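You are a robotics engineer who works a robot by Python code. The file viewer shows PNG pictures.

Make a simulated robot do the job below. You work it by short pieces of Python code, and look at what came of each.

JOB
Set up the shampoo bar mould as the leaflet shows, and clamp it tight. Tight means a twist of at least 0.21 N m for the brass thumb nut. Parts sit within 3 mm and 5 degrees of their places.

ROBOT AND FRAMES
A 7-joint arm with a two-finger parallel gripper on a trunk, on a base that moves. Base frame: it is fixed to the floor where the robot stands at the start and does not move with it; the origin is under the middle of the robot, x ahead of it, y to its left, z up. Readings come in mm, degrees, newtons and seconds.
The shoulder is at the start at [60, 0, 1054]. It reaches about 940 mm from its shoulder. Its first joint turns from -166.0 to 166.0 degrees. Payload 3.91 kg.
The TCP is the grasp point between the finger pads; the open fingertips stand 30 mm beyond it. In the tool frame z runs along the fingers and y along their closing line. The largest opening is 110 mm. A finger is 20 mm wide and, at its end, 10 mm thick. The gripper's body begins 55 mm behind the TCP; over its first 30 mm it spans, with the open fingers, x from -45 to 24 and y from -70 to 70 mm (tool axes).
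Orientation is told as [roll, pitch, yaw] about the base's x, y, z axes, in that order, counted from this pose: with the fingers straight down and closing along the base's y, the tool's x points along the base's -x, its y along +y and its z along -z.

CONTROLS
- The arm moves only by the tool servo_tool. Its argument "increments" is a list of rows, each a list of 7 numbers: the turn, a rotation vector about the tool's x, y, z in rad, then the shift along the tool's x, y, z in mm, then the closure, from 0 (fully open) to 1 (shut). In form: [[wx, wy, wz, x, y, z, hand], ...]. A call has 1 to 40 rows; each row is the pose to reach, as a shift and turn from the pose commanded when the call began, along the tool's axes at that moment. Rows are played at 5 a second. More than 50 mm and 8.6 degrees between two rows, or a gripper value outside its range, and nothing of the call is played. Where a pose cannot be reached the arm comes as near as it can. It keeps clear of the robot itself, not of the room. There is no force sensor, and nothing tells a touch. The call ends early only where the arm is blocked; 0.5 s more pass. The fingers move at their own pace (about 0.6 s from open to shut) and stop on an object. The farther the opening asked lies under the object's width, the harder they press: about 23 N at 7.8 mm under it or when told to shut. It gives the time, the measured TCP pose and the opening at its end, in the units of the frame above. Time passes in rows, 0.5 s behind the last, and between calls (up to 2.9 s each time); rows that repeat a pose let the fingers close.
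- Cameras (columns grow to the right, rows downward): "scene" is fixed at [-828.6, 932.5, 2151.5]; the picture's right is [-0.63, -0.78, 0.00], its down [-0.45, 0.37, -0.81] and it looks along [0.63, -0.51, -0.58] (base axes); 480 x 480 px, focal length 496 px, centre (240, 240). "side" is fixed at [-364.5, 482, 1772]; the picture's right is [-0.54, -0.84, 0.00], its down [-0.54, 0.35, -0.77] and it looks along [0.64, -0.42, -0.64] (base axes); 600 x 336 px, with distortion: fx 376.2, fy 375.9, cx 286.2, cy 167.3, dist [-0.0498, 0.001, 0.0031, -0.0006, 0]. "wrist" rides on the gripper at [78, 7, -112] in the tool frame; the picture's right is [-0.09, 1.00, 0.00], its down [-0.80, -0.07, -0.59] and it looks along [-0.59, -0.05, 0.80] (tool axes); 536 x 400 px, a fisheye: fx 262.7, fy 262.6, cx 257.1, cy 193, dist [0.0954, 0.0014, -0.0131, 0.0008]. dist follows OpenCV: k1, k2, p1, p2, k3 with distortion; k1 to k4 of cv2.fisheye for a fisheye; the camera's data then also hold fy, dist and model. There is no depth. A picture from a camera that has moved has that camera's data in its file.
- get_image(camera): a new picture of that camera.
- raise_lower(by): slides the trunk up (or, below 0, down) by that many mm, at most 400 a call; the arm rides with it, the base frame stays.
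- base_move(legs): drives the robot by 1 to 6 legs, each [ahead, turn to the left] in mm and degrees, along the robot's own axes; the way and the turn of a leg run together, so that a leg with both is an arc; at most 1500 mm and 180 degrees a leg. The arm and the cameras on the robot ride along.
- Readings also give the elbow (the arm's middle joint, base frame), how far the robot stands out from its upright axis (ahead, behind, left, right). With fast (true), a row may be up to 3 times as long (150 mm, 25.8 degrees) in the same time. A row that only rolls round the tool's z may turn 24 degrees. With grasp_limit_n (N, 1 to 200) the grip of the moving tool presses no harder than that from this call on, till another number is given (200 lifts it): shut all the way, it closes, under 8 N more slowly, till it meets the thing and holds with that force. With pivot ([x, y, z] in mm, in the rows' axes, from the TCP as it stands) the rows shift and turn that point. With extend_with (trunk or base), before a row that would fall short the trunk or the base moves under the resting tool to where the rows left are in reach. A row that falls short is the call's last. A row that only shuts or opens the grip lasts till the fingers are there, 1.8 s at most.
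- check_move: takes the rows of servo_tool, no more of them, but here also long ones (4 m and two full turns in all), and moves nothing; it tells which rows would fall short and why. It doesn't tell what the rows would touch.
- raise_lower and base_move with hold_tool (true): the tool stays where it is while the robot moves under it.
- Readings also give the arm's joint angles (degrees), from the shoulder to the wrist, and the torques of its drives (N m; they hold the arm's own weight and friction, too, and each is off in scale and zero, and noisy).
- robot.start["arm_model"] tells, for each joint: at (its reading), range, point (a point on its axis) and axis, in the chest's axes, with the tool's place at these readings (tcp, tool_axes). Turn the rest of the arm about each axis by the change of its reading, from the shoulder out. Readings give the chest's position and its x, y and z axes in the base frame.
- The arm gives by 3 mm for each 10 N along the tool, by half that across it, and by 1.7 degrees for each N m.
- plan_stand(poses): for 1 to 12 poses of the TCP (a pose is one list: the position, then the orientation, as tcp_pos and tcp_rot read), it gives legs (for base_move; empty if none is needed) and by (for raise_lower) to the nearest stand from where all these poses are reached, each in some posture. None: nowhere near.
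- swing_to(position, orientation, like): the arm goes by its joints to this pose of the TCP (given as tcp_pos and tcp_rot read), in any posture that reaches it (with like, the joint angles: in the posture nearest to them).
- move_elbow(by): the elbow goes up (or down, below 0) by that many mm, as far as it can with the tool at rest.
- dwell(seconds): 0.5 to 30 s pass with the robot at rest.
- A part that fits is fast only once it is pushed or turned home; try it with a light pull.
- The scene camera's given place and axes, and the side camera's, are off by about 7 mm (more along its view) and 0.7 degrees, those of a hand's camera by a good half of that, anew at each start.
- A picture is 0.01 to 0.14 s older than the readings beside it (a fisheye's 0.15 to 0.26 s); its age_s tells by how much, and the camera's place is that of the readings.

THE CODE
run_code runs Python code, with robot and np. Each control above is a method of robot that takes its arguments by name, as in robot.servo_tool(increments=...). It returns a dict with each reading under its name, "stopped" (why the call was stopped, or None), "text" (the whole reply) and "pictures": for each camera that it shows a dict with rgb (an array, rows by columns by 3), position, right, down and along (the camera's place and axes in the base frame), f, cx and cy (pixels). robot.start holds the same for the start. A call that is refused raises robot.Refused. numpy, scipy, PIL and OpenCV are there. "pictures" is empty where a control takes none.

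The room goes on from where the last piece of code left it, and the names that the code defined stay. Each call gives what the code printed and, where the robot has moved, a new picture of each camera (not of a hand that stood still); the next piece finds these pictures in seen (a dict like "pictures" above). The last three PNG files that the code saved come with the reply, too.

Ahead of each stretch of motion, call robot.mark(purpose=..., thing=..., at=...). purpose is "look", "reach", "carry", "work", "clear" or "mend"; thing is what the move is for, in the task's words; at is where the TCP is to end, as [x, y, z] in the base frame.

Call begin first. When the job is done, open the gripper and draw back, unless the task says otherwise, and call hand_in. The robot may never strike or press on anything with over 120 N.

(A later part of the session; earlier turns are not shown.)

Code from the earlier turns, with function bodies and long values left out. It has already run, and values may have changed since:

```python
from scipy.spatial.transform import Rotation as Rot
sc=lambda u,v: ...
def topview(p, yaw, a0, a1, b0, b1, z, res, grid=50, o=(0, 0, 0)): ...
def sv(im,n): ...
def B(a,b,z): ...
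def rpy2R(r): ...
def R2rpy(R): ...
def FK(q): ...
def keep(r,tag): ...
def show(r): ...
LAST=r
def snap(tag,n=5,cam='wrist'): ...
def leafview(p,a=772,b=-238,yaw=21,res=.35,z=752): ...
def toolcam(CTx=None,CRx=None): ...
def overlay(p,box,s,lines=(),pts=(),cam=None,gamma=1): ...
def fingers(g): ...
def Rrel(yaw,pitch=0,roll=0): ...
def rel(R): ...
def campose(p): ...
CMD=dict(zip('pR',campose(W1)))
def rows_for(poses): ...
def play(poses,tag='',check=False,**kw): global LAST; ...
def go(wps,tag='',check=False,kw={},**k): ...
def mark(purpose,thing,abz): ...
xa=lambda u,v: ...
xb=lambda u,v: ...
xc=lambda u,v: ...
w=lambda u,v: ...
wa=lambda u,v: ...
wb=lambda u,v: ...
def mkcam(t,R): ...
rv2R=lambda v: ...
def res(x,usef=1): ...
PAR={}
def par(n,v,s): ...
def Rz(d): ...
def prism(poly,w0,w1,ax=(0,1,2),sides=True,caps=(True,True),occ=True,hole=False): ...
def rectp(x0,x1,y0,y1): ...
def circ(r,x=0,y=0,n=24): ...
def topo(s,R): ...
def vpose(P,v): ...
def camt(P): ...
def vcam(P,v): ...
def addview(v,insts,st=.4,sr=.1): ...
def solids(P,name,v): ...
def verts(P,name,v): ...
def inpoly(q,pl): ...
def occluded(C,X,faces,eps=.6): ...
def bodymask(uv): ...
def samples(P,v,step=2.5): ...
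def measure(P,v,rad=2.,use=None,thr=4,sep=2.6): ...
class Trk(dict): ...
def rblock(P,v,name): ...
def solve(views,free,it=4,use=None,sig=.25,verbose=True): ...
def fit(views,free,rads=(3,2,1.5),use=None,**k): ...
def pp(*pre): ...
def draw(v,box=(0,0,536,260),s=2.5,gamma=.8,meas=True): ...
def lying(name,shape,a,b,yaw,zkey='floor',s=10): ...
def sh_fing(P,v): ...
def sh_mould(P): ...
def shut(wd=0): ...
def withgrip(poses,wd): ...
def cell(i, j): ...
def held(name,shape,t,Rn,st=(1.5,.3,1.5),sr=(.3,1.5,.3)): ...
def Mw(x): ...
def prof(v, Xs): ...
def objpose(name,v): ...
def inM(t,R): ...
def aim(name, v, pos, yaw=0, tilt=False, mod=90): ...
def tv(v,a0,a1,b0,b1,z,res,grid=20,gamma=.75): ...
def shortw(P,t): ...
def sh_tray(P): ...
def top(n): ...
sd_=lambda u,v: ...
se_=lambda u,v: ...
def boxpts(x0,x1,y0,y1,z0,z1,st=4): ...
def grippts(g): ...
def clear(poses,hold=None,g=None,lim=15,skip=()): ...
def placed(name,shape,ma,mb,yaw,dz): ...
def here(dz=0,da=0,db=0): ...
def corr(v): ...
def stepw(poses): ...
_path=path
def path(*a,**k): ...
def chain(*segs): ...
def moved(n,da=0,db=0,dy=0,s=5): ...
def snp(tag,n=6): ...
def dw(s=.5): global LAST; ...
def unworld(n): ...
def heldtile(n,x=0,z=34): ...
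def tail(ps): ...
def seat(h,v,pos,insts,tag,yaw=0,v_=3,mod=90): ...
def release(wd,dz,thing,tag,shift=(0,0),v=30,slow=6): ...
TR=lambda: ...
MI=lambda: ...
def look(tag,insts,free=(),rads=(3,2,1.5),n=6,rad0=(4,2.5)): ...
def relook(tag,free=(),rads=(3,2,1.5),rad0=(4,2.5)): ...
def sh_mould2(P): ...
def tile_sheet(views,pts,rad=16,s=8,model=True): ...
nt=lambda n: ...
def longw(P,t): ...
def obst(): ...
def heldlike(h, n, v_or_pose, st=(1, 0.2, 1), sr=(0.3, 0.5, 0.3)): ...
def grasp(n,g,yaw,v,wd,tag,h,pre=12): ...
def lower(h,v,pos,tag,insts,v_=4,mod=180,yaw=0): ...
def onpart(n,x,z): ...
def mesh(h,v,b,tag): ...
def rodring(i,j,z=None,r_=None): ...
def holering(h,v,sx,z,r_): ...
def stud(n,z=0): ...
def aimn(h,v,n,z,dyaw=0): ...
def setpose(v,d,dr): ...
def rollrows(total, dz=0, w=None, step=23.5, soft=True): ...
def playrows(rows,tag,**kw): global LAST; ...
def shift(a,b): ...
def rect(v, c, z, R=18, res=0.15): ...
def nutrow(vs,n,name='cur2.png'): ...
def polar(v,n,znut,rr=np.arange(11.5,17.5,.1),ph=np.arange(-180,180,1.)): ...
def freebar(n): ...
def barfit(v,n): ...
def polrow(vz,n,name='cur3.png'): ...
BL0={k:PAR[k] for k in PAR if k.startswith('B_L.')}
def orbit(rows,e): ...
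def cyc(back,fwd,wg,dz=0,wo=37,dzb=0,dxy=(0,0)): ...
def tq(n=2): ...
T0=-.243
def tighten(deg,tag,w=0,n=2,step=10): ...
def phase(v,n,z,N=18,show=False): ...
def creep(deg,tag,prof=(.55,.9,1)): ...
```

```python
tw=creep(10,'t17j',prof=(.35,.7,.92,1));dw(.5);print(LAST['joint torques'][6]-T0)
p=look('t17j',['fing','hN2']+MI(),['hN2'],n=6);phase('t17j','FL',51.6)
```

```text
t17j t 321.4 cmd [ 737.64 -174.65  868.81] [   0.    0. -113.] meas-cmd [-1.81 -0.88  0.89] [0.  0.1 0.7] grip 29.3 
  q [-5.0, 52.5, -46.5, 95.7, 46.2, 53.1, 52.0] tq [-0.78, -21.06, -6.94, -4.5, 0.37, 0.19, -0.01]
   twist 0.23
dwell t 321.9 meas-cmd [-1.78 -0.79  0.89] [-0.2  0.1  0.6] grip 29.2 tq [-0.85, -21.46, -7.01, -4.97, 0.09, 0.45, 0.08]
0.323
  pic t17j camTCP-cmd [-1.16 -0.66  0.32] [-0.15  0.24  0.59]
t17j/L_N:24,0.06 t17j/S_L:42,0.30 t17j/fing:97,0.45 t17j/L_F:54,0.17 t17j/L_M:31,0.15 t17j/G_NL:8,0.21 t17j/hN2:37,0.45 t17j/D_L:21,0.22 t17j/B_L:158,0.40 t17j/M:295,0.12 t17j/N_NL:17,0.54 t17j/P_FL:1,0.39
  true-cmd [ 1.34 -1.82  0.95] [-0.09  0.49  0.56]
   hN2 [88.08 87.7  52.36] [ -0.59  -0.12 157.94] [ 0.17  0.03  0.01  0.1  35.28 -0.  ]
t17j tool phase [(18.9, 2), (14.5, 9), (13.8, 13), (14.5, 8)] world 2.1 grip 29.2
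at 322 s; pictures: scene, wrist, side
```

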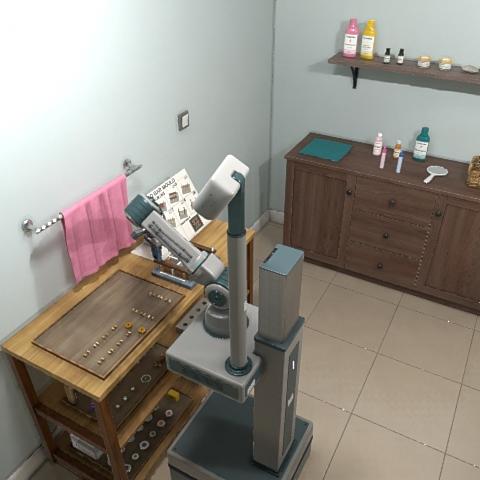

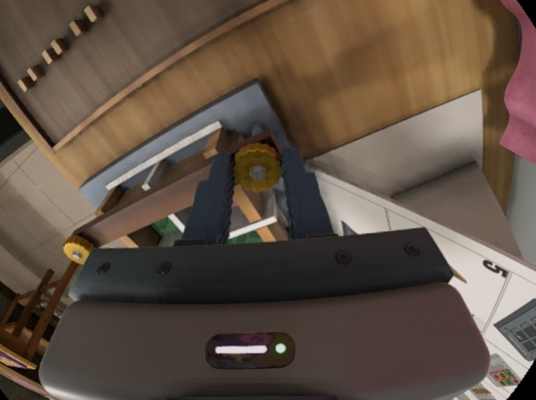

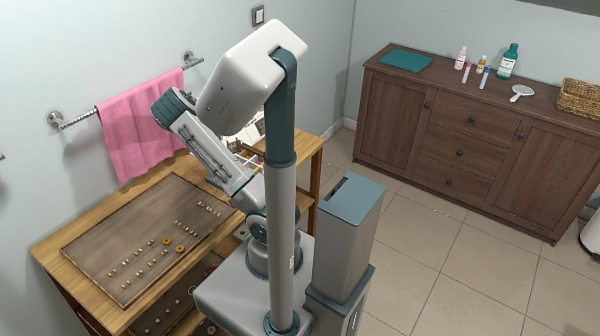

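```python
placed('N_FL','nut',PAR['m.ra'],PAR['m.rb'],0,51.5)
r=release(42,24,'thumb nut','r17',slow=8)
g=np.array([561.93,-173.5,868.7]);mark('reach','thumb nut',g)
ps=tail(stepw(_path([(here(6,-25),-95,42,30),(g+[25,0,30],-8,42,30),(g+[0,0,22],8,42,20),(g,10,42,10)],wv=15)))
clear(ps,g=42,lim=20)
print([round(np.degrees(np.linalg.norm(Rot.from_matrix(a[1].T@b[1]).as_rotvec())),1) for a,b in zip(ps[:-1],ps[1:])])
try:
    r=play(ps,'h18');p=look('h18',['fing']+MI(),[]);sv(draw('h18'),'cur.png');phase('h18','NL',51.7)
except robot.Refused as e: print('refused',e)
```

```text
r17 t 323.3 cmd [ 737.64 -174.65  892.81] [   0.    0. -113.] meas-cmd [ 0.64 -0.68  1.19] [ 0.   0.1 -0.1] grip 41.8 
  q [-6.0, 50.5, -48.1, 95.4, 44.5, 55.2, 53.9] tq [-0.95, -21.77, -6.84, -4.9, -0.04, 0.09, -0.25]
clearance (13 rows): hand-N_NL 5.2@13; hand-B_L 7.7@13; hand-rod 15.1@1; hand-N_FL 17.5@1; hand-L_N 19.2@13
[np.float64(14.2), np.float64(15.0), np.float64(14.3), np.float64(14.2), np.float64(14.2), np.float64(14.3), np.float64(13.6), np.float64(11.2), np.float64(3.5), np.float64(0.9), np.float64(0.4), np.float64(0.0)]
refused row 2 steps farther than a row can; nothing moved
at 323 s; pictures: scene, wrist, side
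```

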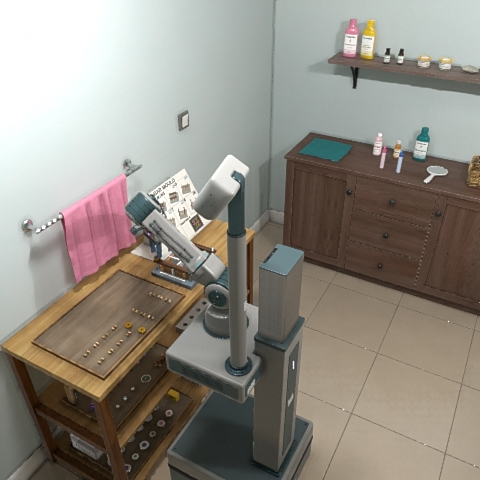

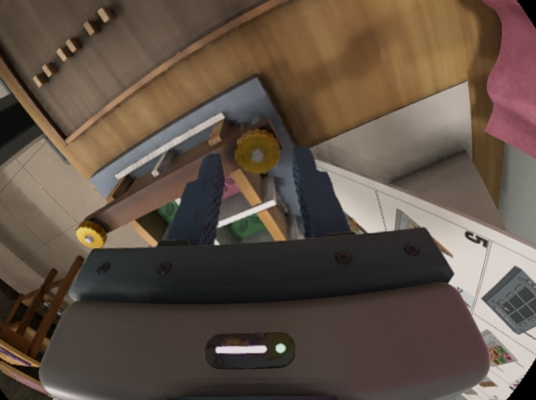

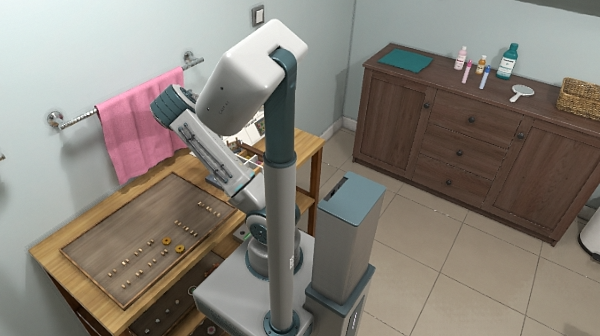

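```python
ps=tail(stepw(_path([(here(6,-22),-101,42,30),(g+[18,0,30],-40,42,30),(g+[0,0,21],-28,42,20),(g,-12,42,12)],wv=8.2)))
clear(ps,g=42,lim=20)
r=play(ps,'h18');p=look('h18',['fing']+MI(),[]);sv(draw('h18'),'cur.png');phase('h18','NL',51.7)
```

```text
clearance (15 rows): hand-N_NL 5.7@15; hand-B_L 7.7@15; hand-rod 15.9@1; hand-N_FL 17.1@1
h18 t 326.6 cmd [ 561.93 -173.5   868.7 ] [  0.   0. -12.] meas-cmd [-1.06  0.07  1.3 ] [-0.1 -0.1 -0. ] grip 41.8 
  q [17.3, 29.4, -23.5, 126.9, 24.7, 27.8, -48.5] tq [-0.29, -15.52, -2.34, -4.06, 0.08, 0.05, -0.2]
  pic h18 camTCP-cmd [0.4  0.06 1.  ] [-0.03 -0.12  0.04]
h18/P_NR:4,0.05 h18/S_R:19,0.42 h18/L_N:92,0.17 h18/fing:122,0.20 h18/L_M:1,0.44 h18/G_NL:16,0.24 h18/D_L:16,0.22 h18/B_L:39,0.21 h18/N_NL:46,0.47 h18/M:335,0.27 h18/B_R:59,0.25 h18/D_R:40,0.15
  true-cmd [ 0.31 -0.86  0.66] [-0.   -0.32  0.04]
h18 tool phase [(3.7, 3), (18.1, 1), (3.4, 3), (20.0, 2)] world 8.0 grip 41.8
at 327 s; pictures: scene, wrist, side, cur.png
```

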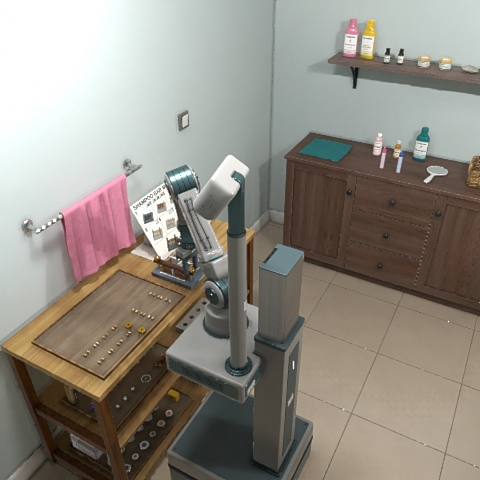

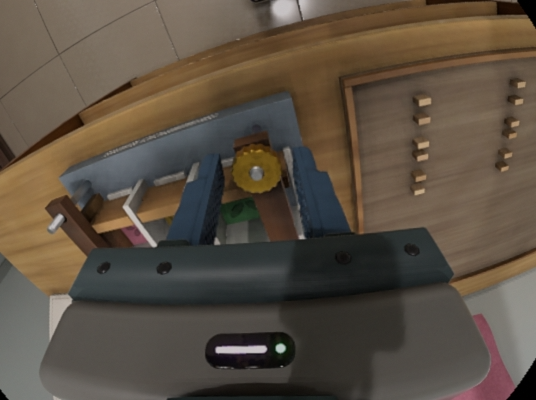

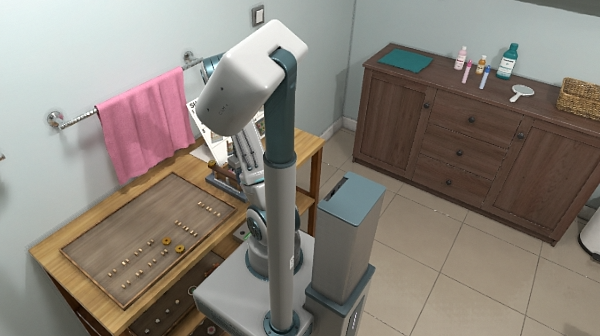

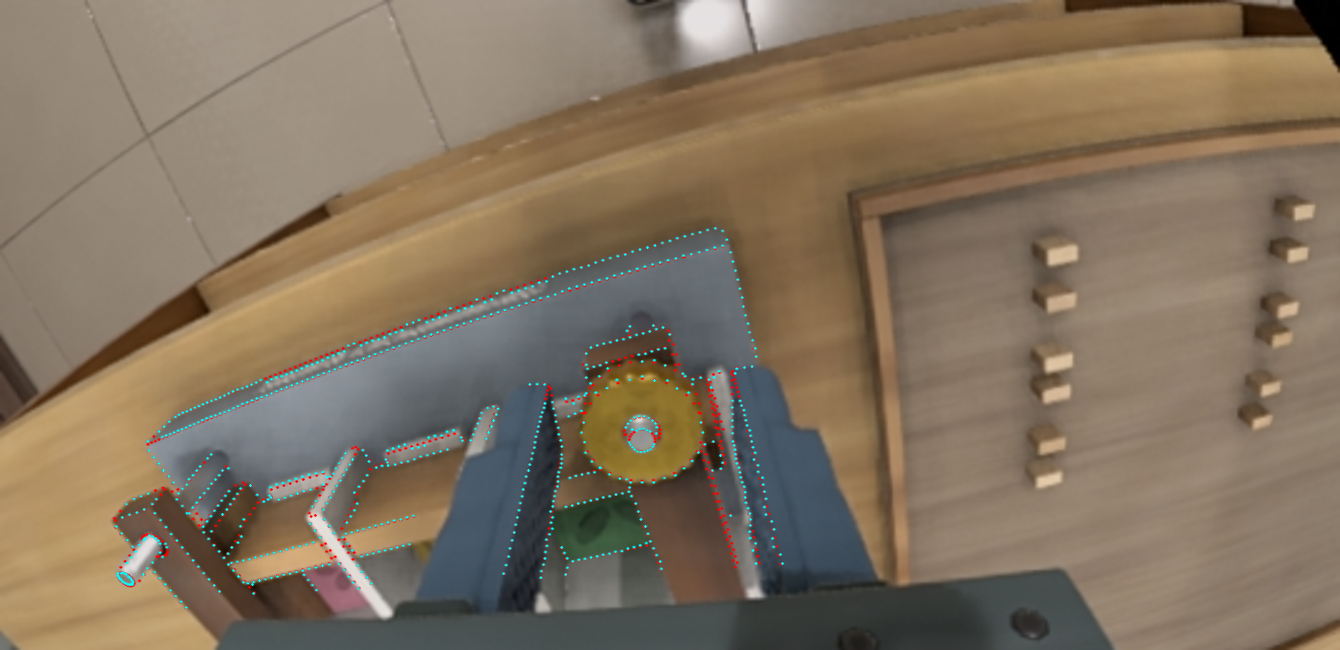

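```python
mark('work','thumb nut',here())
def tturn(deg,tag,n,z=51.6,w=0,step=12,feed=True):
    k=max(int(np.ceil((deg-2.5)/step)),1);a=list(np.arange(1,k+1)/k*(deg-2.5))+[deg-.6,deg] if deg>6 else [.7*deg,deg]
    rows=([[0,0,0,0,0,0,1-w/110]] if abs(CMD['w']-w)>1 else [])+[[0,0,np.radians(x),0,0,x/360*1.25*feed,1-w/110] for x in a]
    r=playrows([[float(v) for v in x] for x in rows],tag);tw=r['joint torques'][6]-T0;print('   twist %.2f'%tw)
    look(tag,['fing']+MI(),[],n=4);phase(tag,n,z);return tw
tw=tturn(60,'t18a','NL')
polrow([('h18',51.7),('t18a',51.6)],'NL')
```

```text
t18a t 328.8 cmd [ 561.93 -173.5   868.49] [  0.   0. -72.] meas-cmd [-1.71 -1.29  1.31] [-0.1 -0.1 -0. ] grip 29.1 
  q [4.6, 33.6, -38.8, 126.7, 40.2, 32.3, -2.3] tq [-1.05, -14.03, -3.73, -3.63, 0.28, 0.0, -0.08]
   twist 0.16
  pic t18a camTCP-cmd [ 0.26 -1.44  0.25] [ 0.05 -0.16  0.03]
t18a/L_N:46,0.29 t18a/S_L:48,0.58 t18a/fing:108,0.44 t18a/L_F:38,0.31 t18a/L_M:49,0.20 t18a/G_NL:3,0.52 t18a/D_L:18,0.14 t18a/B_L:194,0.72 t18a/N_NL:41,0.50 t18a/M:366,0.23 t18a/N_FL:57,0.52 t18a/P_FL:15,0.34
  true-cmd [ 1.25 -1.45  0.56] [-0.09 -0.21  0.5 ]
t18a tool phase [(1.2, 15), (3.1, 13), (8.4, 8), (3.3, 10)] world 11.8 grip 29.1
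at 329 s; pictures: scene, wrist, side, cur3.png
```

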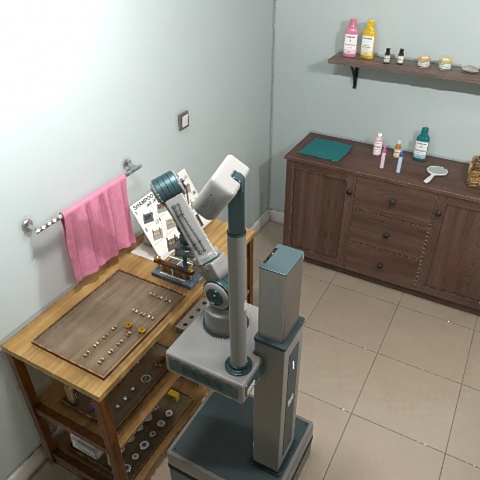

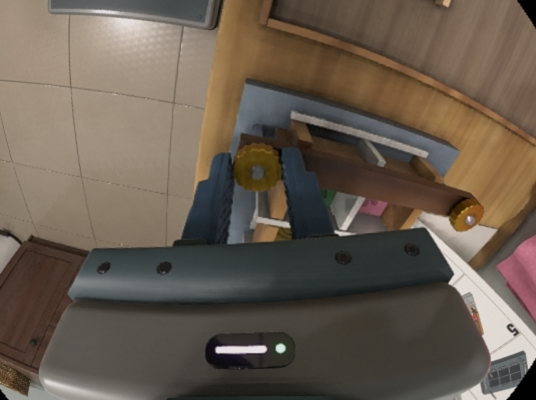

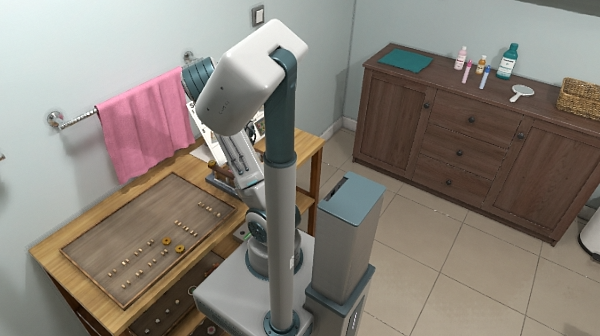

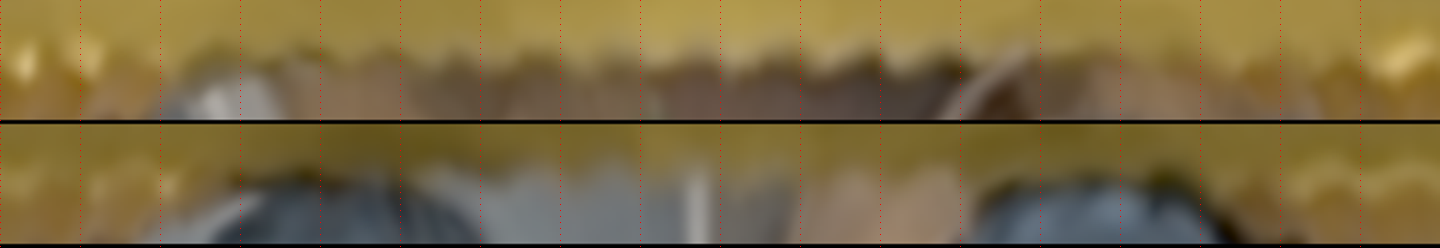

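```python
for k in range(3):
    tw=tturn(8,'t18b%d'%k,'NL',feed=False)
```

```text
t18b0 t 329.6 cmd [ 561.93 -173.5   868.49] [  0.   0. -80.] meas-cmd [-1.86 -1.12  1.11] [-0.1  0.2  0.2] grip 28.7 
  q [3.4, 34.3, -40.5, 126.6, 41.7, 33.4, 4.1] tq [-0.27, -15.16, -4.25, -3.77, 0.06, 0.04, -0.09]
   twist 0.15
  pic t18b0 camTCP-cmd [-0.42 -0.13  0.54] [-0.01  0.22  0.3 ]
t18b0/L_N:32,0.31 t18b0/S_L:53,0.61 t18b0/fing:98,0.31 t18b0/L_F:59,0.29 t18b0/L_M:62,0.21 t18b0/G_NL:9,0.49 t18b0/D_L:30,0.21 t18b0/B_L:204,0.74 t18b0/N_NL:37,0.22 t18b0/M:382,0.25 t18b0/N_FL:53,0.38 t18b0/P_FL:15,0.31
  true-cmd [ 1.1  -1.23  0.28] [-0.02 -0.31  0.75]
t18b0 tool phase [(8.7, 11), (10.7, 11), (13.9, 12), (10.9, 10)] world 11.7 grip 28.7
t18b1 t 330.3 cmd [ 561.93 -173.5   868.49] [  0.   0. -88.] meas-cmd [-1.9  -0.67  1.11] [ 0.  -0.2  0.7] grip 28.6 
  q [1.9, 34.8, -42.1, 126.8, 43.5, 33.6, 10.2] tq [-1.0, -15.35, -4.22, -3.44, 0.37, 0.2, 0.03]
   twist 0.27
  pic t18b1 camTCP-cmd [-0.37  0.54  1.57] [ 0.06 -0.17  0.68]
t18b1/L_N:22,0.21 t18b1/S_L:50,0.61 t18b1/fing:99,0.36 t18b1/L_F:57,0.34 t18b1/L_M:61,0.17 t18b1/G_FM:2,0.08 t18b1/G_NL:14,0.50 t18b1/D_L:89,0.16 t18b1/B_L:228,0.76 t18b1/N_NL:39,0.45 t18b1/M:403,0.26 t18b1/N_FL:52,0.43 t18b1/P_FL:18,0.30 t18b1/Y_NM:1,0.17
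  true-cmd [ 1.19 -1.1   0.23] [-0.03 -0.16  1.78]
t18b1 tool phase [(15.7, 12), (17.9, 12), (18.9, 8), (17.4, 11)] world 11.2 grip 28.6
t18b2 t 331.3 cmd [ 561.93 -173.5   868.49] [  0.   0. -96.] meas-cmd [-1.9  -0.67  1.11] [ 0.  -0.2  0.6] grip 29.0 
  q [-0.1, 36.0, -44.7, 126.8, 46.0, 34.8, 16.1] tq [-1.08, -14.88, -4.6, -3.36, 0.11, 0.22, 0.15]
   twist 0.39
  pic t18b2 camTCP-cmd [-0.51 -0.03  0.73] [0.   0.01 0.67]
t18b2/L_N:16,0.17 t18b2/S_L:56,0.54 t18b2/fing:95,0.31 t18b2/L_F:84,0.21 t18b2/L_M:73,0.16 t18b2/G_FM:17,0.11 t18b2/G_NL:20,0.26 t18b2/D_L:95,0.15 t18b2/B_L:237,0.89 t18b2/N_NL:40,0.51 t18b2/M:436,0.23 t18b2/D_R:2,0.70 t18b2/N_FL:53,0.53 t18b2/P_FL:19,0.31 t18b2/Y_NM:9,0.24
  true-cmd [ 1.17 -0.91  0.17] [ 0.02 -0.27  0.63]
t18b2 tool phase [(3.7, 7), (6.3, 9), (11.8, 7), (6.4, 7)] world 11.0 grip 29.0
at 331 s; pictures: scene, wrist, side
```

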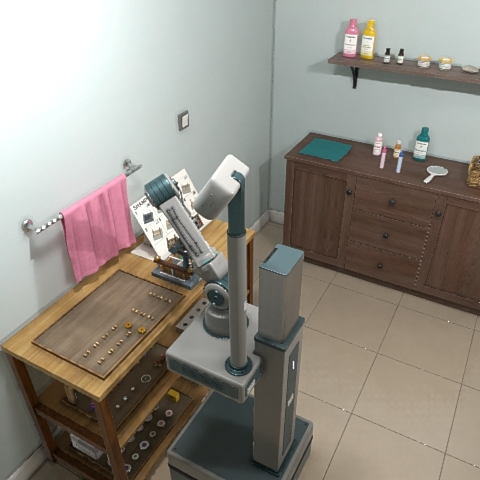

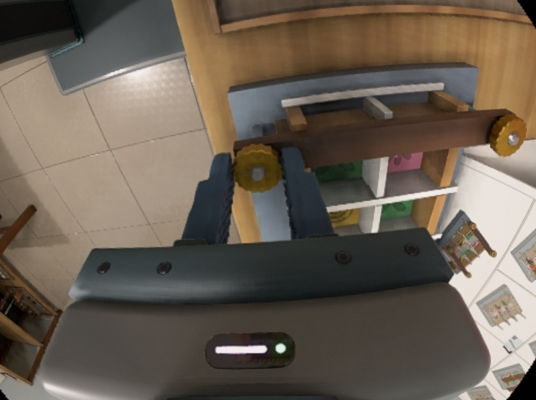

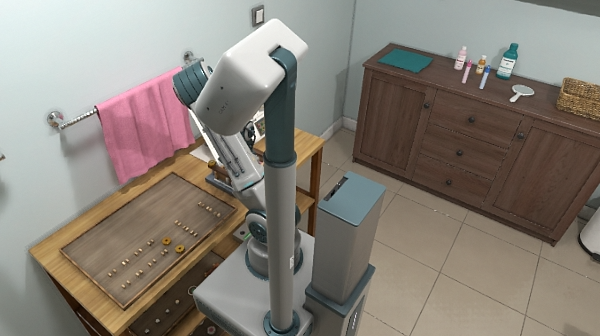

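```python
barfit('t18b2','B_L')
fit(['t18b2','t17i'],lambda k:k.startswith(('t18b2.','t17i.','B_L.')),rads=(3,2,1.5));print({k:round(PAR[k],2) for k in BL0})
r=release(44,26,'thumb nut','r18',slow=8)
g=np.array([PAR['nut3.a'],PAR['nut3.b'],801.6]);mark('reach','thumb nut',g)
ps=tail(stepw(_path([(here(8,6,40),-84,44,30),(g+[-10,-45,62],-18,44,42),(g+[0,0,24],0,44,25)],wv=8.2)))
clear(ps,g=44,lim=30)
r=play(ps,'h19')
p=look('h19',['fing']+TR(),['nut3'])
print(corr('h19'),PAR['nut3.a'],PAR['nut3.b'])
sv(draw('h19'),'cur.png');sv(tv('h19',540,720,100,230,776,.2,grid=10),'cur2.png')
```

```text
t18b2/L_N:16,0.17 t18b2/S_L:56,0.49 t18b2/fing:95,0.31 t18b2/L_F:84,0.18 t18b2/L_M:74,0.18 t18b2/G_FM:18,0.10 t18b2/G_NL:21,0.32 t18b2/D_L:95,0.14 t18b2/B_L:229,0.20 t18b2/N_NL:40,0.59 t18b2/M:434,0.20 t18b2/D_R:2,0.66 t18b2/N_FL:57,0.43 t18b2/P_FL:19,0.34 t18b2/Y_NM:9,0.27
t18b2 B_L near [-87.48  86.97  50.74] far [88.51 87.96 52.16] rol -0.31
t18b2/L_N:16,0.17 t18b2/S_L:56,0.49 t18b2/fing:95,0.31 t18b2/L_F:83,0.18 t18b2/L_M:74,0.18 t18b2/G_FM:18,0.09 t18b2/G_NL:21,0.32 t18b2/D_L:95,0.14 t18b2/B_L:232,0.21 t18b2/N_NL:40,0.59 t18b2/M:433,0.20 t18b2/D_R:2,0.67 t18b2/N_FL:57,0.43 t18b2/P_FL:19,0.33 t18b2/Y_NM:9,0.28 t17i/L_N:48,0.13 t17i/S_L:47,0.34 t17i/fing:95,0.42 t17i/L_F:46,0.19 t17i/L_M:48,0.10 t17i/G_NL:16,0.67 t17i/hN2:38,0.58 t17i/D_L:17,0.24 t17i/B_L:193,0.12 t17i/M:347,0.12 t17i/N_NL:57,0.35 t17i/P_FL:2,0.18
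{'B_L.a': np.float64(651.72), 'B_L.b': np.float64(-175.58), 'B_L.yaw': np.float64(-0.21), 'B_L.z': np.float64(39.72), 'B_L.pit': np.float64(-0.22), 'B_L.rol': np.float64(-0.37)}
r18 t 332.7 cmd [ 561.93 -173.5   894.49] [  0.   0. -96.] meas-cmd [-2.28  1.31  0.21] [ 0.  -0.2  0. ] grip 43.9 
  q [-3.3, 33.3, -48.6, 126.4, 41.9, 37.8, 20.1] tq [-0.66, -13.55, -4.7, -3.91, 0.01, 0.19, -0.22]
clearance (14 rows): hand-nut3 17.5@14; hand-N_NL 21.1@1; hand-rod 24.4@1; hand-floor 29.7@14
h19 t 335.9 cmd [635.68 160.4  825.6 ] [ 0.  0. -0.] meas-cmd [-1.51  0.56  0.6 ] [-0.2  0.1 -0.1] grip 43.9 
  q [-28.8, 35.3, -17.4, 126.3, 27.1, 21.9, -11.2] tq [-0.49, -17.98, -2.69, -2.89, 0.07, 0.03, -0.21]
  pic h19 camTCP-cmd [-0.89 -0.89 -0.33] [-0.14  0.13  0.01]
h19/T:443,0.17 h19/nut3:62,0.25 h19/fing:109,0.28 h19/nut4:51,0.26
  true-cmd [-0.44 -0.91  0.73] [-0.09  0.12 -0.18]
   nut3 [-17.58 423.46 -16.19] [0.   0.   0.38] [635.68 160.44  -0.  ]
(array([-0.44, -0.91,  0.73]), np.float64(-0.1810333069980743)) 635.6849446561074 160.44199693181852
at 336 s; pictures: scene, wrist, side, cur.png, cur2.png
```

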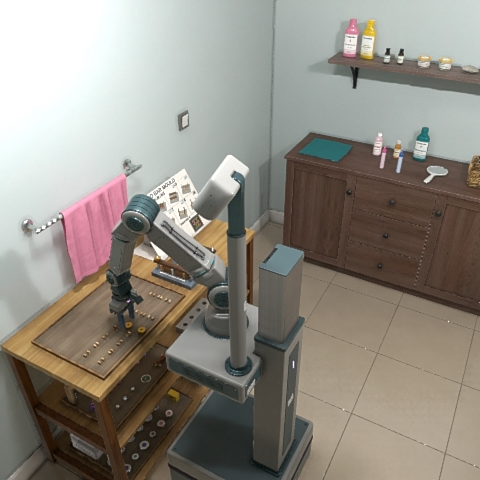

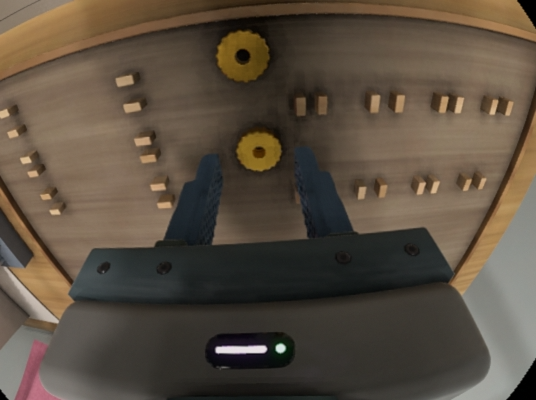

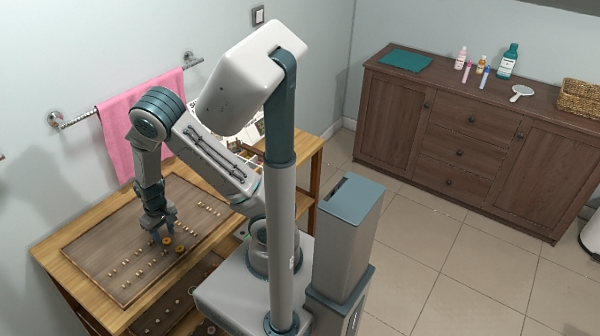

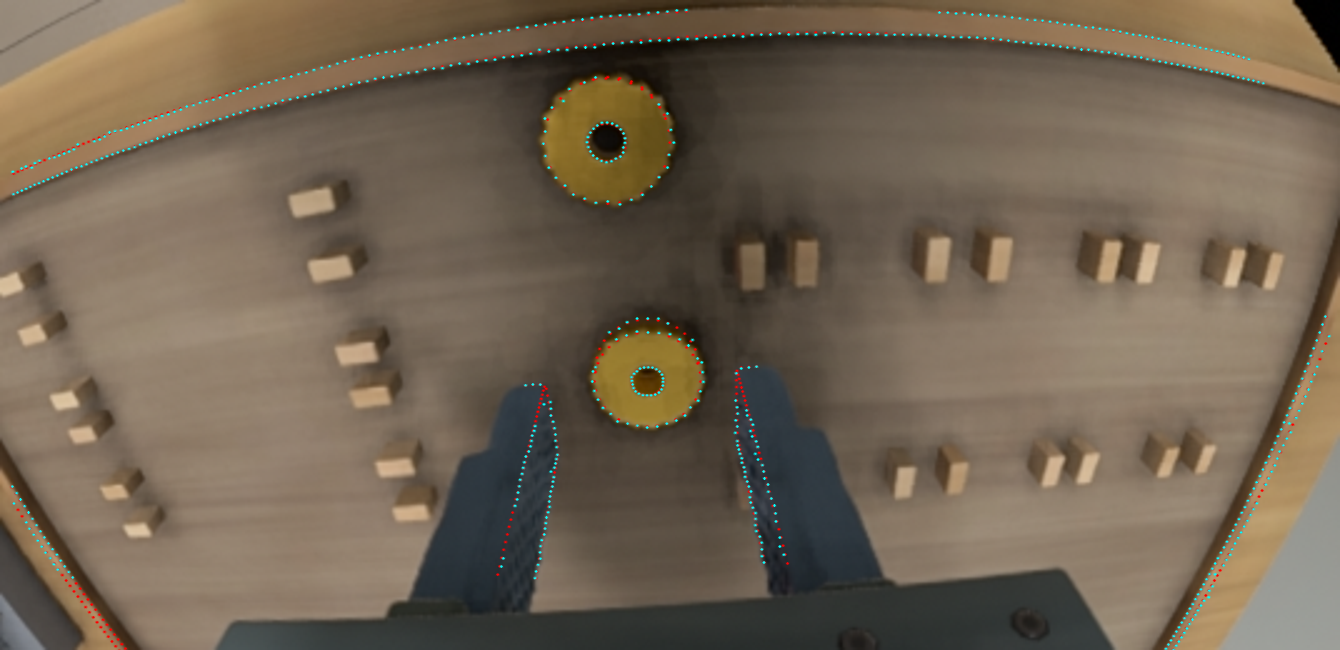

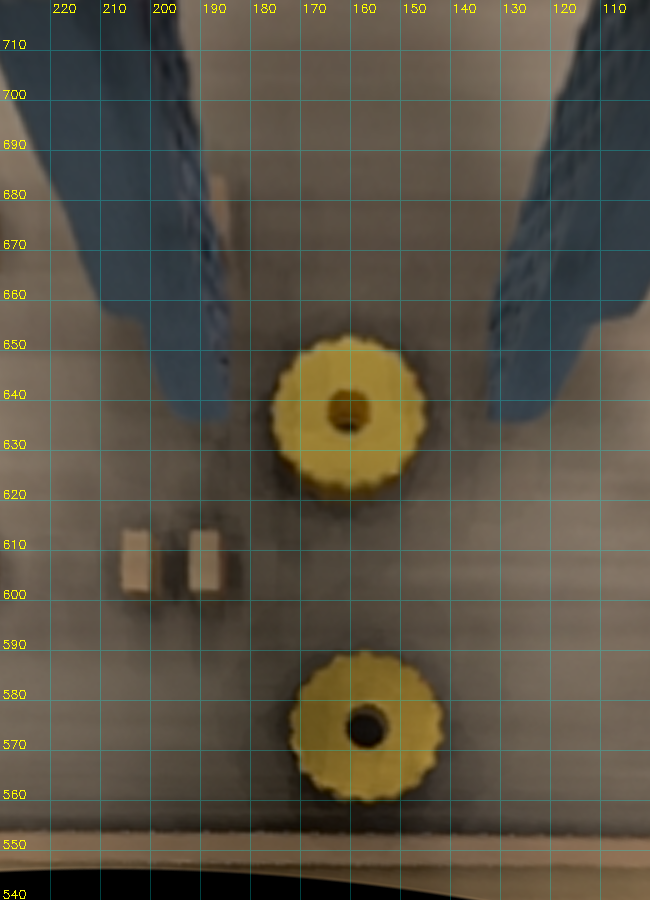

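```python
r=grasp('nut3',(PAR['nut3.a'],PAR['nut3.b'],801.8),0,'h19',44,'g19','hN3')
assert 28<r['grip_width']<30.5
s=stud('NR',69.3);tg=s+[0,0,35+8]-[1.1,-1.5,0]
ps=tail(stepw(_path([(here(28,0,-4),5,None,25),((622,30,905),36,None,42),((590,-175,925),78,None,42),(tg+[4,24,14],114,None,42),(tg,122,None,20)],wv=8.2)))
b=clear(ps,'hN3',g=28.5,lim=30)
print(robot.check_move(increments=rows_for(ps))['text'])
assert min(v[0] for v in b.values())>8
mark('carry','thumb nut',s+[0,0,22])
r=play(ps,'c19');print([l for l in r['text'].split('\n') if 'allow' in l])
p=look('c19',['fing','hN3']+MI(),['hN3'])
sv(draw('c19'),'cur.png');sv(draw('c19',(190,90,330,230),6,.75),'cur2.png')
```

```text
clearance (4 rows): hand-floor 5.1@3; hand-nut3 7.0@2
g19 t 337.5 cmd [636.12 161.35 801.07] [0.   0.   0.18] meas-cmd [-2.61  0.09  1.23] [-0.2   0.1   0.12] grip 28.7 
  q [-26.3, 38.7, -14.4, 125.9, 28.5, 18.6, -12.9] tq [-0.62, -17.26, -2.18, -2.87, 0.04, 0.11, -0.3]
hN3 [ 0.    0.   35.87] -8.68826530719867e-06
clearance (18 rows): part-rod 12.4@18; hand-rod 16.6@18; part-floor 17.3@1; hand-floor 17.9@1; part-B_R 29.7@18
every row is in reach
c19 t 341.7 cmd [ 560.8  -348.58  894.42] [  0.   0. 122.] meas-cmd [-2.92  0.12 -0.02] [0.1 0.  0.1] grip 28.7 
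  q [61.7, 37.4, 11.9, 101.3, -10.9, 42.4, -166.7] tq [-0.31, -21.73, 0.25, -6.15, 0.04, 0.19, -0.28]
["joints allow a turn about the tool's z of: [360.0, -40.0]"]
  pic c19 camTCP-cmd [0.63 1.07 1.68] [0.12 0.09 0.29]
c19/P_FL:16,0.07 c19/L_F:121,0.24 c19/P_NR:24,0.36 c19/S_R:56,0.41 c19/fing:101,0.39 c19/G_FM:23,0.33 c19/B_R:330,0.26 c19/L_N:71,0.28 c19/S_L:12,0.09 c19/L_M:111,0.18 c19/M:440,0.26 c19/N_FL:50,0.48 c19/Y_NM:26,0.15 c19/G_NL:22,0.25 c19/D_L:102,0.19 c19/B_L:87,0.24 c19/D_R:119,0.16 c19/Y_FR:25,0.26 c19/hN3:56,0.32
  true-cmd [ 0.69 -2.16 -0.21] [ 0.04 -0.02  0.35]
   hN3 [-88.57 -87.94  77.48] [  0.06   0.3  122.73] [-0.3  -0.02 -0.01  0.31 34.61 -0.  ]
at 342 s; pictures: scene, wrist, side, cur.png, cur2.png
```

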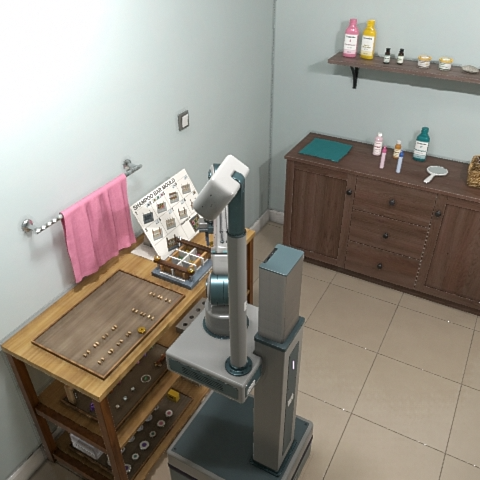

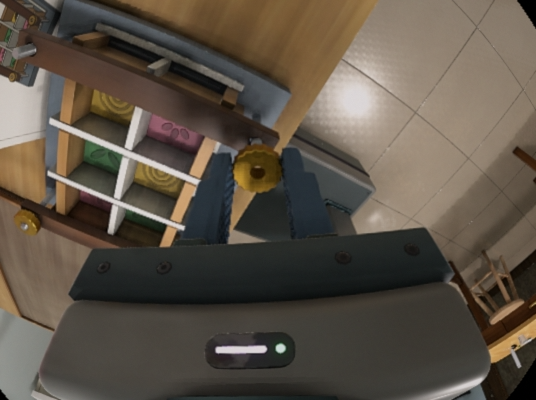

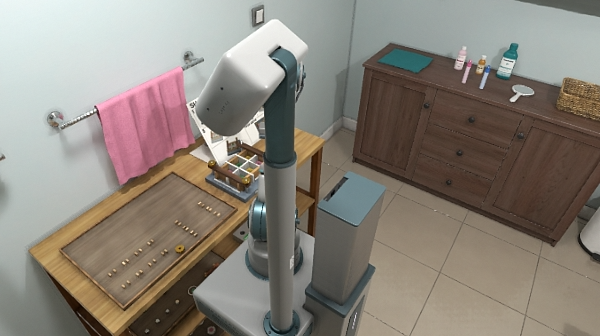

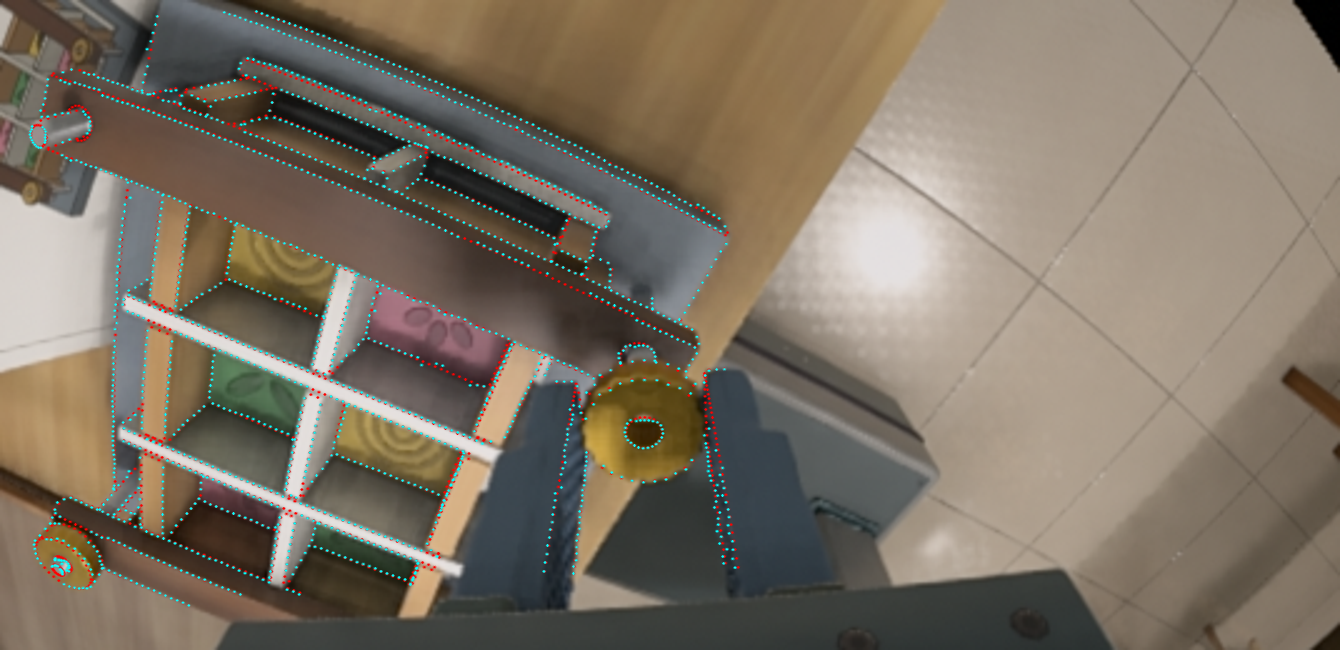

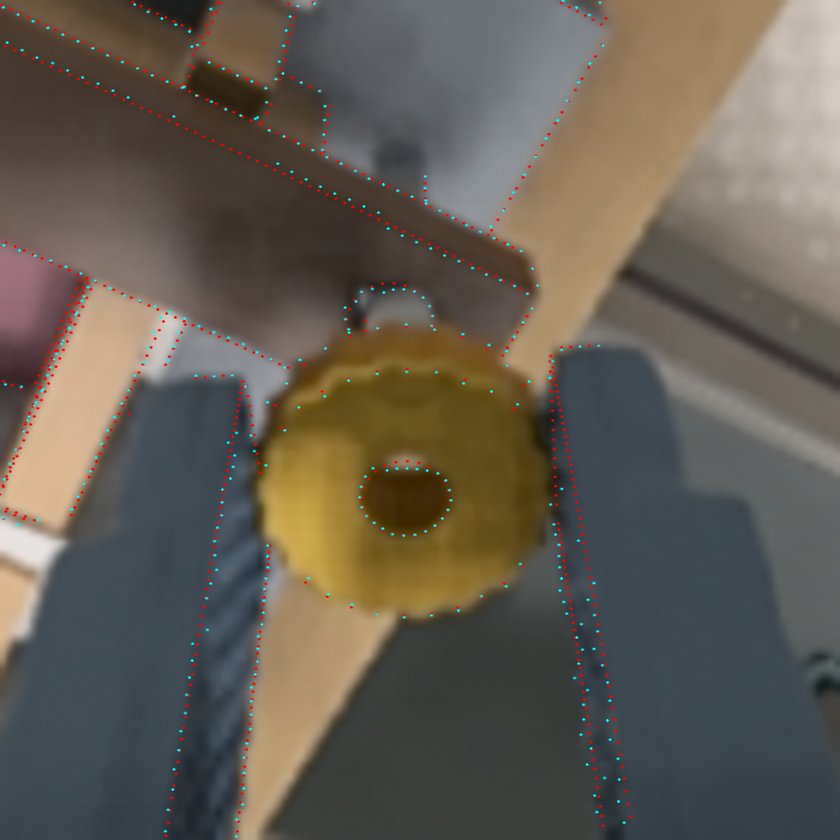

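```python
p2,R_=aimn('hN3','c19','NR',54.4,-3)
p1=p2+[0,0,72.5-54.4]
r=play(tail(path([(p1,R_,None,5),(p1-[0,0,7],R_,None,4),(p2,R_,None,6)])),'s19')
p=look('s19',['fing','hN3']+MI(),['hN3'])
q=inM(*objpose('hN3','s19'))[0];print(q)
nutrow(['s19'],'NR','cur.png')
assert q[2]<58.5
mark('work','thumb nut',here(-2))
r=playrows([[float(v) for v in x] for x in orbit(rollrows(360,.5),-.2)],'t19a');dw(.5)
p=look('t19a',['fing','hN3']+MI(),['hN3'])
nutrow(['s19','t19a'],'NR','cur.png')
```

```text
s19 t 343.2 cmd [ 561.49 -348.15  871.34] [  0.   0. 119.] meas-cmd [-2.2  -0.02  3.16] [0.2 0.  0. ] grip 28.7 
  q [65.4, 40.3, 16.9, 101.4, -17.0, 40.8, -158.5] tq [-1.17, -17.97, 0.49, -4.78, 0.09, -0.08, -0.35]
  pic s19 camTCP-cmd [ 0.43 -0.99  2.15] [0.29 0.23 0.1 ]
s19/P_FL:16,0.09 s19/L_F:132,0.25 s19/P_NR:32,0.67 s19/S_R:65,0.43 s19/fing:99,0.40 s19/G_FM:21,0.44 s19/B_R:293,0.29 s19/L_N:31,0.44 s19/S_L:7,0.17 s19/L_M:100,0.20 s19/M:450,0.31 s19/N_FL:49,0.43 s19/Y_NM:31,0.15 s19/G_NL:4,0.20 s19/D_L:88,0.16 s19/B_L:59,0.24 s19/D_R:122,0.13 s19/Y_FR:25,0.21 s19/hN3:51,0.34
  true-cmd [ 0.45 -2.8   2.76] [ 0.08  0.02 -0.03]
   hN3 [-88.13 -88.24  57.41] [  0.07   0.41 119.35] [-0.25  0.02  0.03  0.39 34.58 -0.  ]
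[-88.13 -88.24  57.41]
t19a t 347.0 cmd [ 561.49 -348.15  870.84] [  0.   0. 119.] meas-cmd [-1.82  0.37  0.96] [ 0.1  0.  -0.1] grip 28.8 
  q [11.2, 59.7, -63.0, 101.5, 61.5, 61.0, 143.1] tq [-2.08, -18.82, -7.53, -3.59, 0.41, 0.34, -0.22]
dwell t 347.5 meas-cmd [-1.82  0.37  0.96] [ 0.1  0.  -0.2] grip 28.8 tq [-2.11, -19.35, -6.6, -3.33, 0.35, 0.28, -0.18]
  pic t19a camTCP-cmd [ 0.61 -0.67  2.04] [ 0.04 -0.04 -0.16]
t19a/P_FL:15,0.12 t19a/L_F:135,0.21 t19a/P_NR:32,0.43 t19a/S_R:65,0.40 t19a/fing:101,0.42 t19a/G_FM:16,0.24 t19a/B_R:276,0.33 t19a/L_N:30,0.45 t19a/S_L:6,0.11 t19a/L_M:101,0.15 t19a/M:437,0.35 t19a/N_FL:50,0.47 t19a/Y_NM:30,0.08 t19a/G_NL:2,0.29 t19a/D_L:87,0.14 t19a/B_L:55,0.23 t19a/D_R:124,0.12 t19a/Y_FR:24,0.29 t19a/hN3:55,0.38
  true-cmd [ 0.4  -2.86  2.05] [-0.02  0.03 -0.14]
   hN3 [-87.98 -88.64  56.65] [ -0.04   0.06 119.24] [ 0.14  0.02  0.08  0.04 34.11  0.  ]
at 347 s; pictures: scene, wrist, side, cur.png
```

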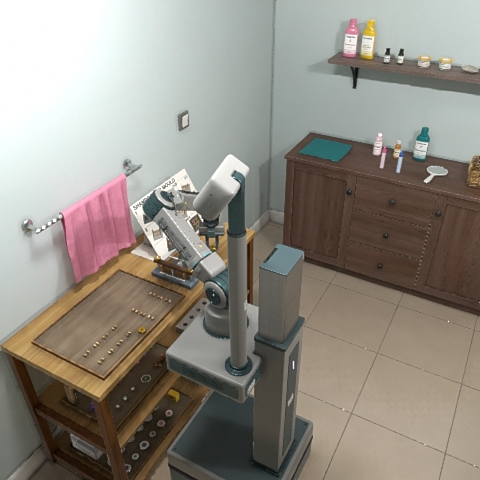

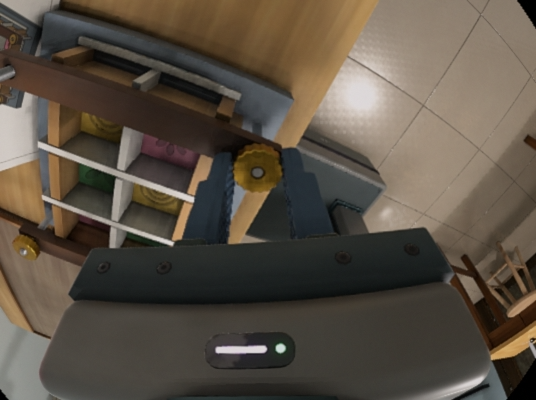

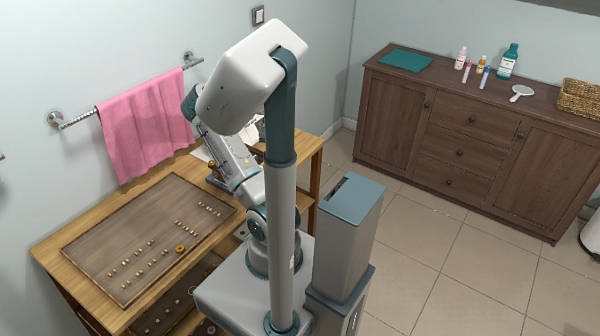

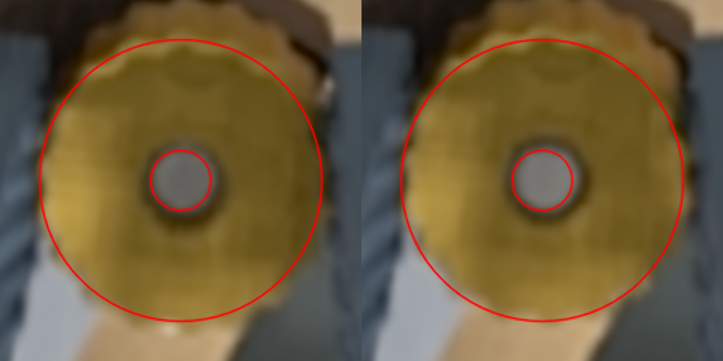

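```python
r=playrows(cyc(360,360,25.5,dz=1.3,dzb=-2.2,dxy=(.4,.2)),'t19b')
assert not r['stopped'] and 28<r['grip_width']<31
r=playrows(cyc(360,360,25.5,dz=1.3),'t19c');dw(.5)
p=look('t19c',['fing','hN3']+MI(),['hN3'])
nutrow(['s19','t19a','t19c'],'NR','cur.png');sv(draw('t19c'),'cur2.png');barfit('t19c','B_R')
```

```text
t19b t 355.9 cmd [ 561.51 -348.6   871.74] [  0.   0. 119.] meas-cmd [-1.79 -0.93 -0.24] [-0.2  0.   0. ] grip 28.8 
  q [11.5, 59.2, -62.6, 101.4, 61.1, 60.9, 143.1] tq [-0.99, -20.2, -8.64, -3.8, 0.04, -0.05, -0.17]
t19c t 364.2 cmd [ 561.51 -348.6   870.44] [  0.   0. 119.] meas-cmd [-2.27  0.02  0.96] [-0.1  0.4 -0.3] grip 28.8 
  q [10.8, 60.1, -63.6, 101.7, 62.5, 61.2, 142.5] tq [-0.92, -20.25, -8.54, -2.37, -0.4, 0.58, -0.19]
dwell t 364.7 meas-cmd [-2.36  0.06  0.96] [-0.1  0.3 -0.2] grip 28.8 tq [-0.76, -20.03, -7.71, -2.27, -0.29, 0.68, -0.25]
  pic t19c camTCP-cmd [1.17 0.22 0.98] [-0.17  0.4  -0.21]
t19c/P_FL:14,0.11 t19c/L_F:133,0.23 t19c/P_NR:28,0.34 t19c/S_R:64,0.41 t19c/fing:102,0.39 t19c/G_FM:18,0.28 t19c/B_R:277,0.30 t19c/L_N:29,0.43 t19c/S_L:5,0.04 t19c/L_M:100,0.16 t19c/M:462,0.35 t19c/N_FL:50,0.42 t19c/Y_NM:26,0.12 t19c/G_NL:1,0.44 t19c/D_L:81,0.13 t19c/B_L:55,0.25 t19c/D_R:124,0.08 t19c/Y_FR:23,0.34 t19c/hN3:42,0.38
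  true-cmd [ 0.62 -3.04  0.92] [-0.15  0.36 -0.24]
   hN3 [-87.96 -88.78  54.56] [ -0.18   0.64 119.14] [-0.6   0.02  0.12  0.29 34.67 -0.  ]
t19c/P_FL:14,0.10 t19c/L_F:137,0.22 t19c/P_NR:28,0.33 t19c/S_R:63,0.42 t19c/fing:102,0.39 t19c/G_FM:18,0.28 t19c/B_R:263,0.19 t19c/L_N:31,0.39 t19c/S_L:5,0.04 t19c/L_M:103,0.16 t19c/M:462,0.36 t19c/N_FL:50,0.43 t19c/Y_NM:26,0.12 t19c/G_NL:1,0.46 t19c/D_L:81,0.11 t19c/B_L:54,0.25 t19c/D_R:124,0.09 t19c/Y_FR:23,0.27 t19c/hN3:41,0.38
t19c B_R near [-84.73 -86.65  51.27] far [ 91.27 -86.54  51.35] rol -0.48
at 365 s; pictures: scene, wrist, side, cur.png, cur2.png
```

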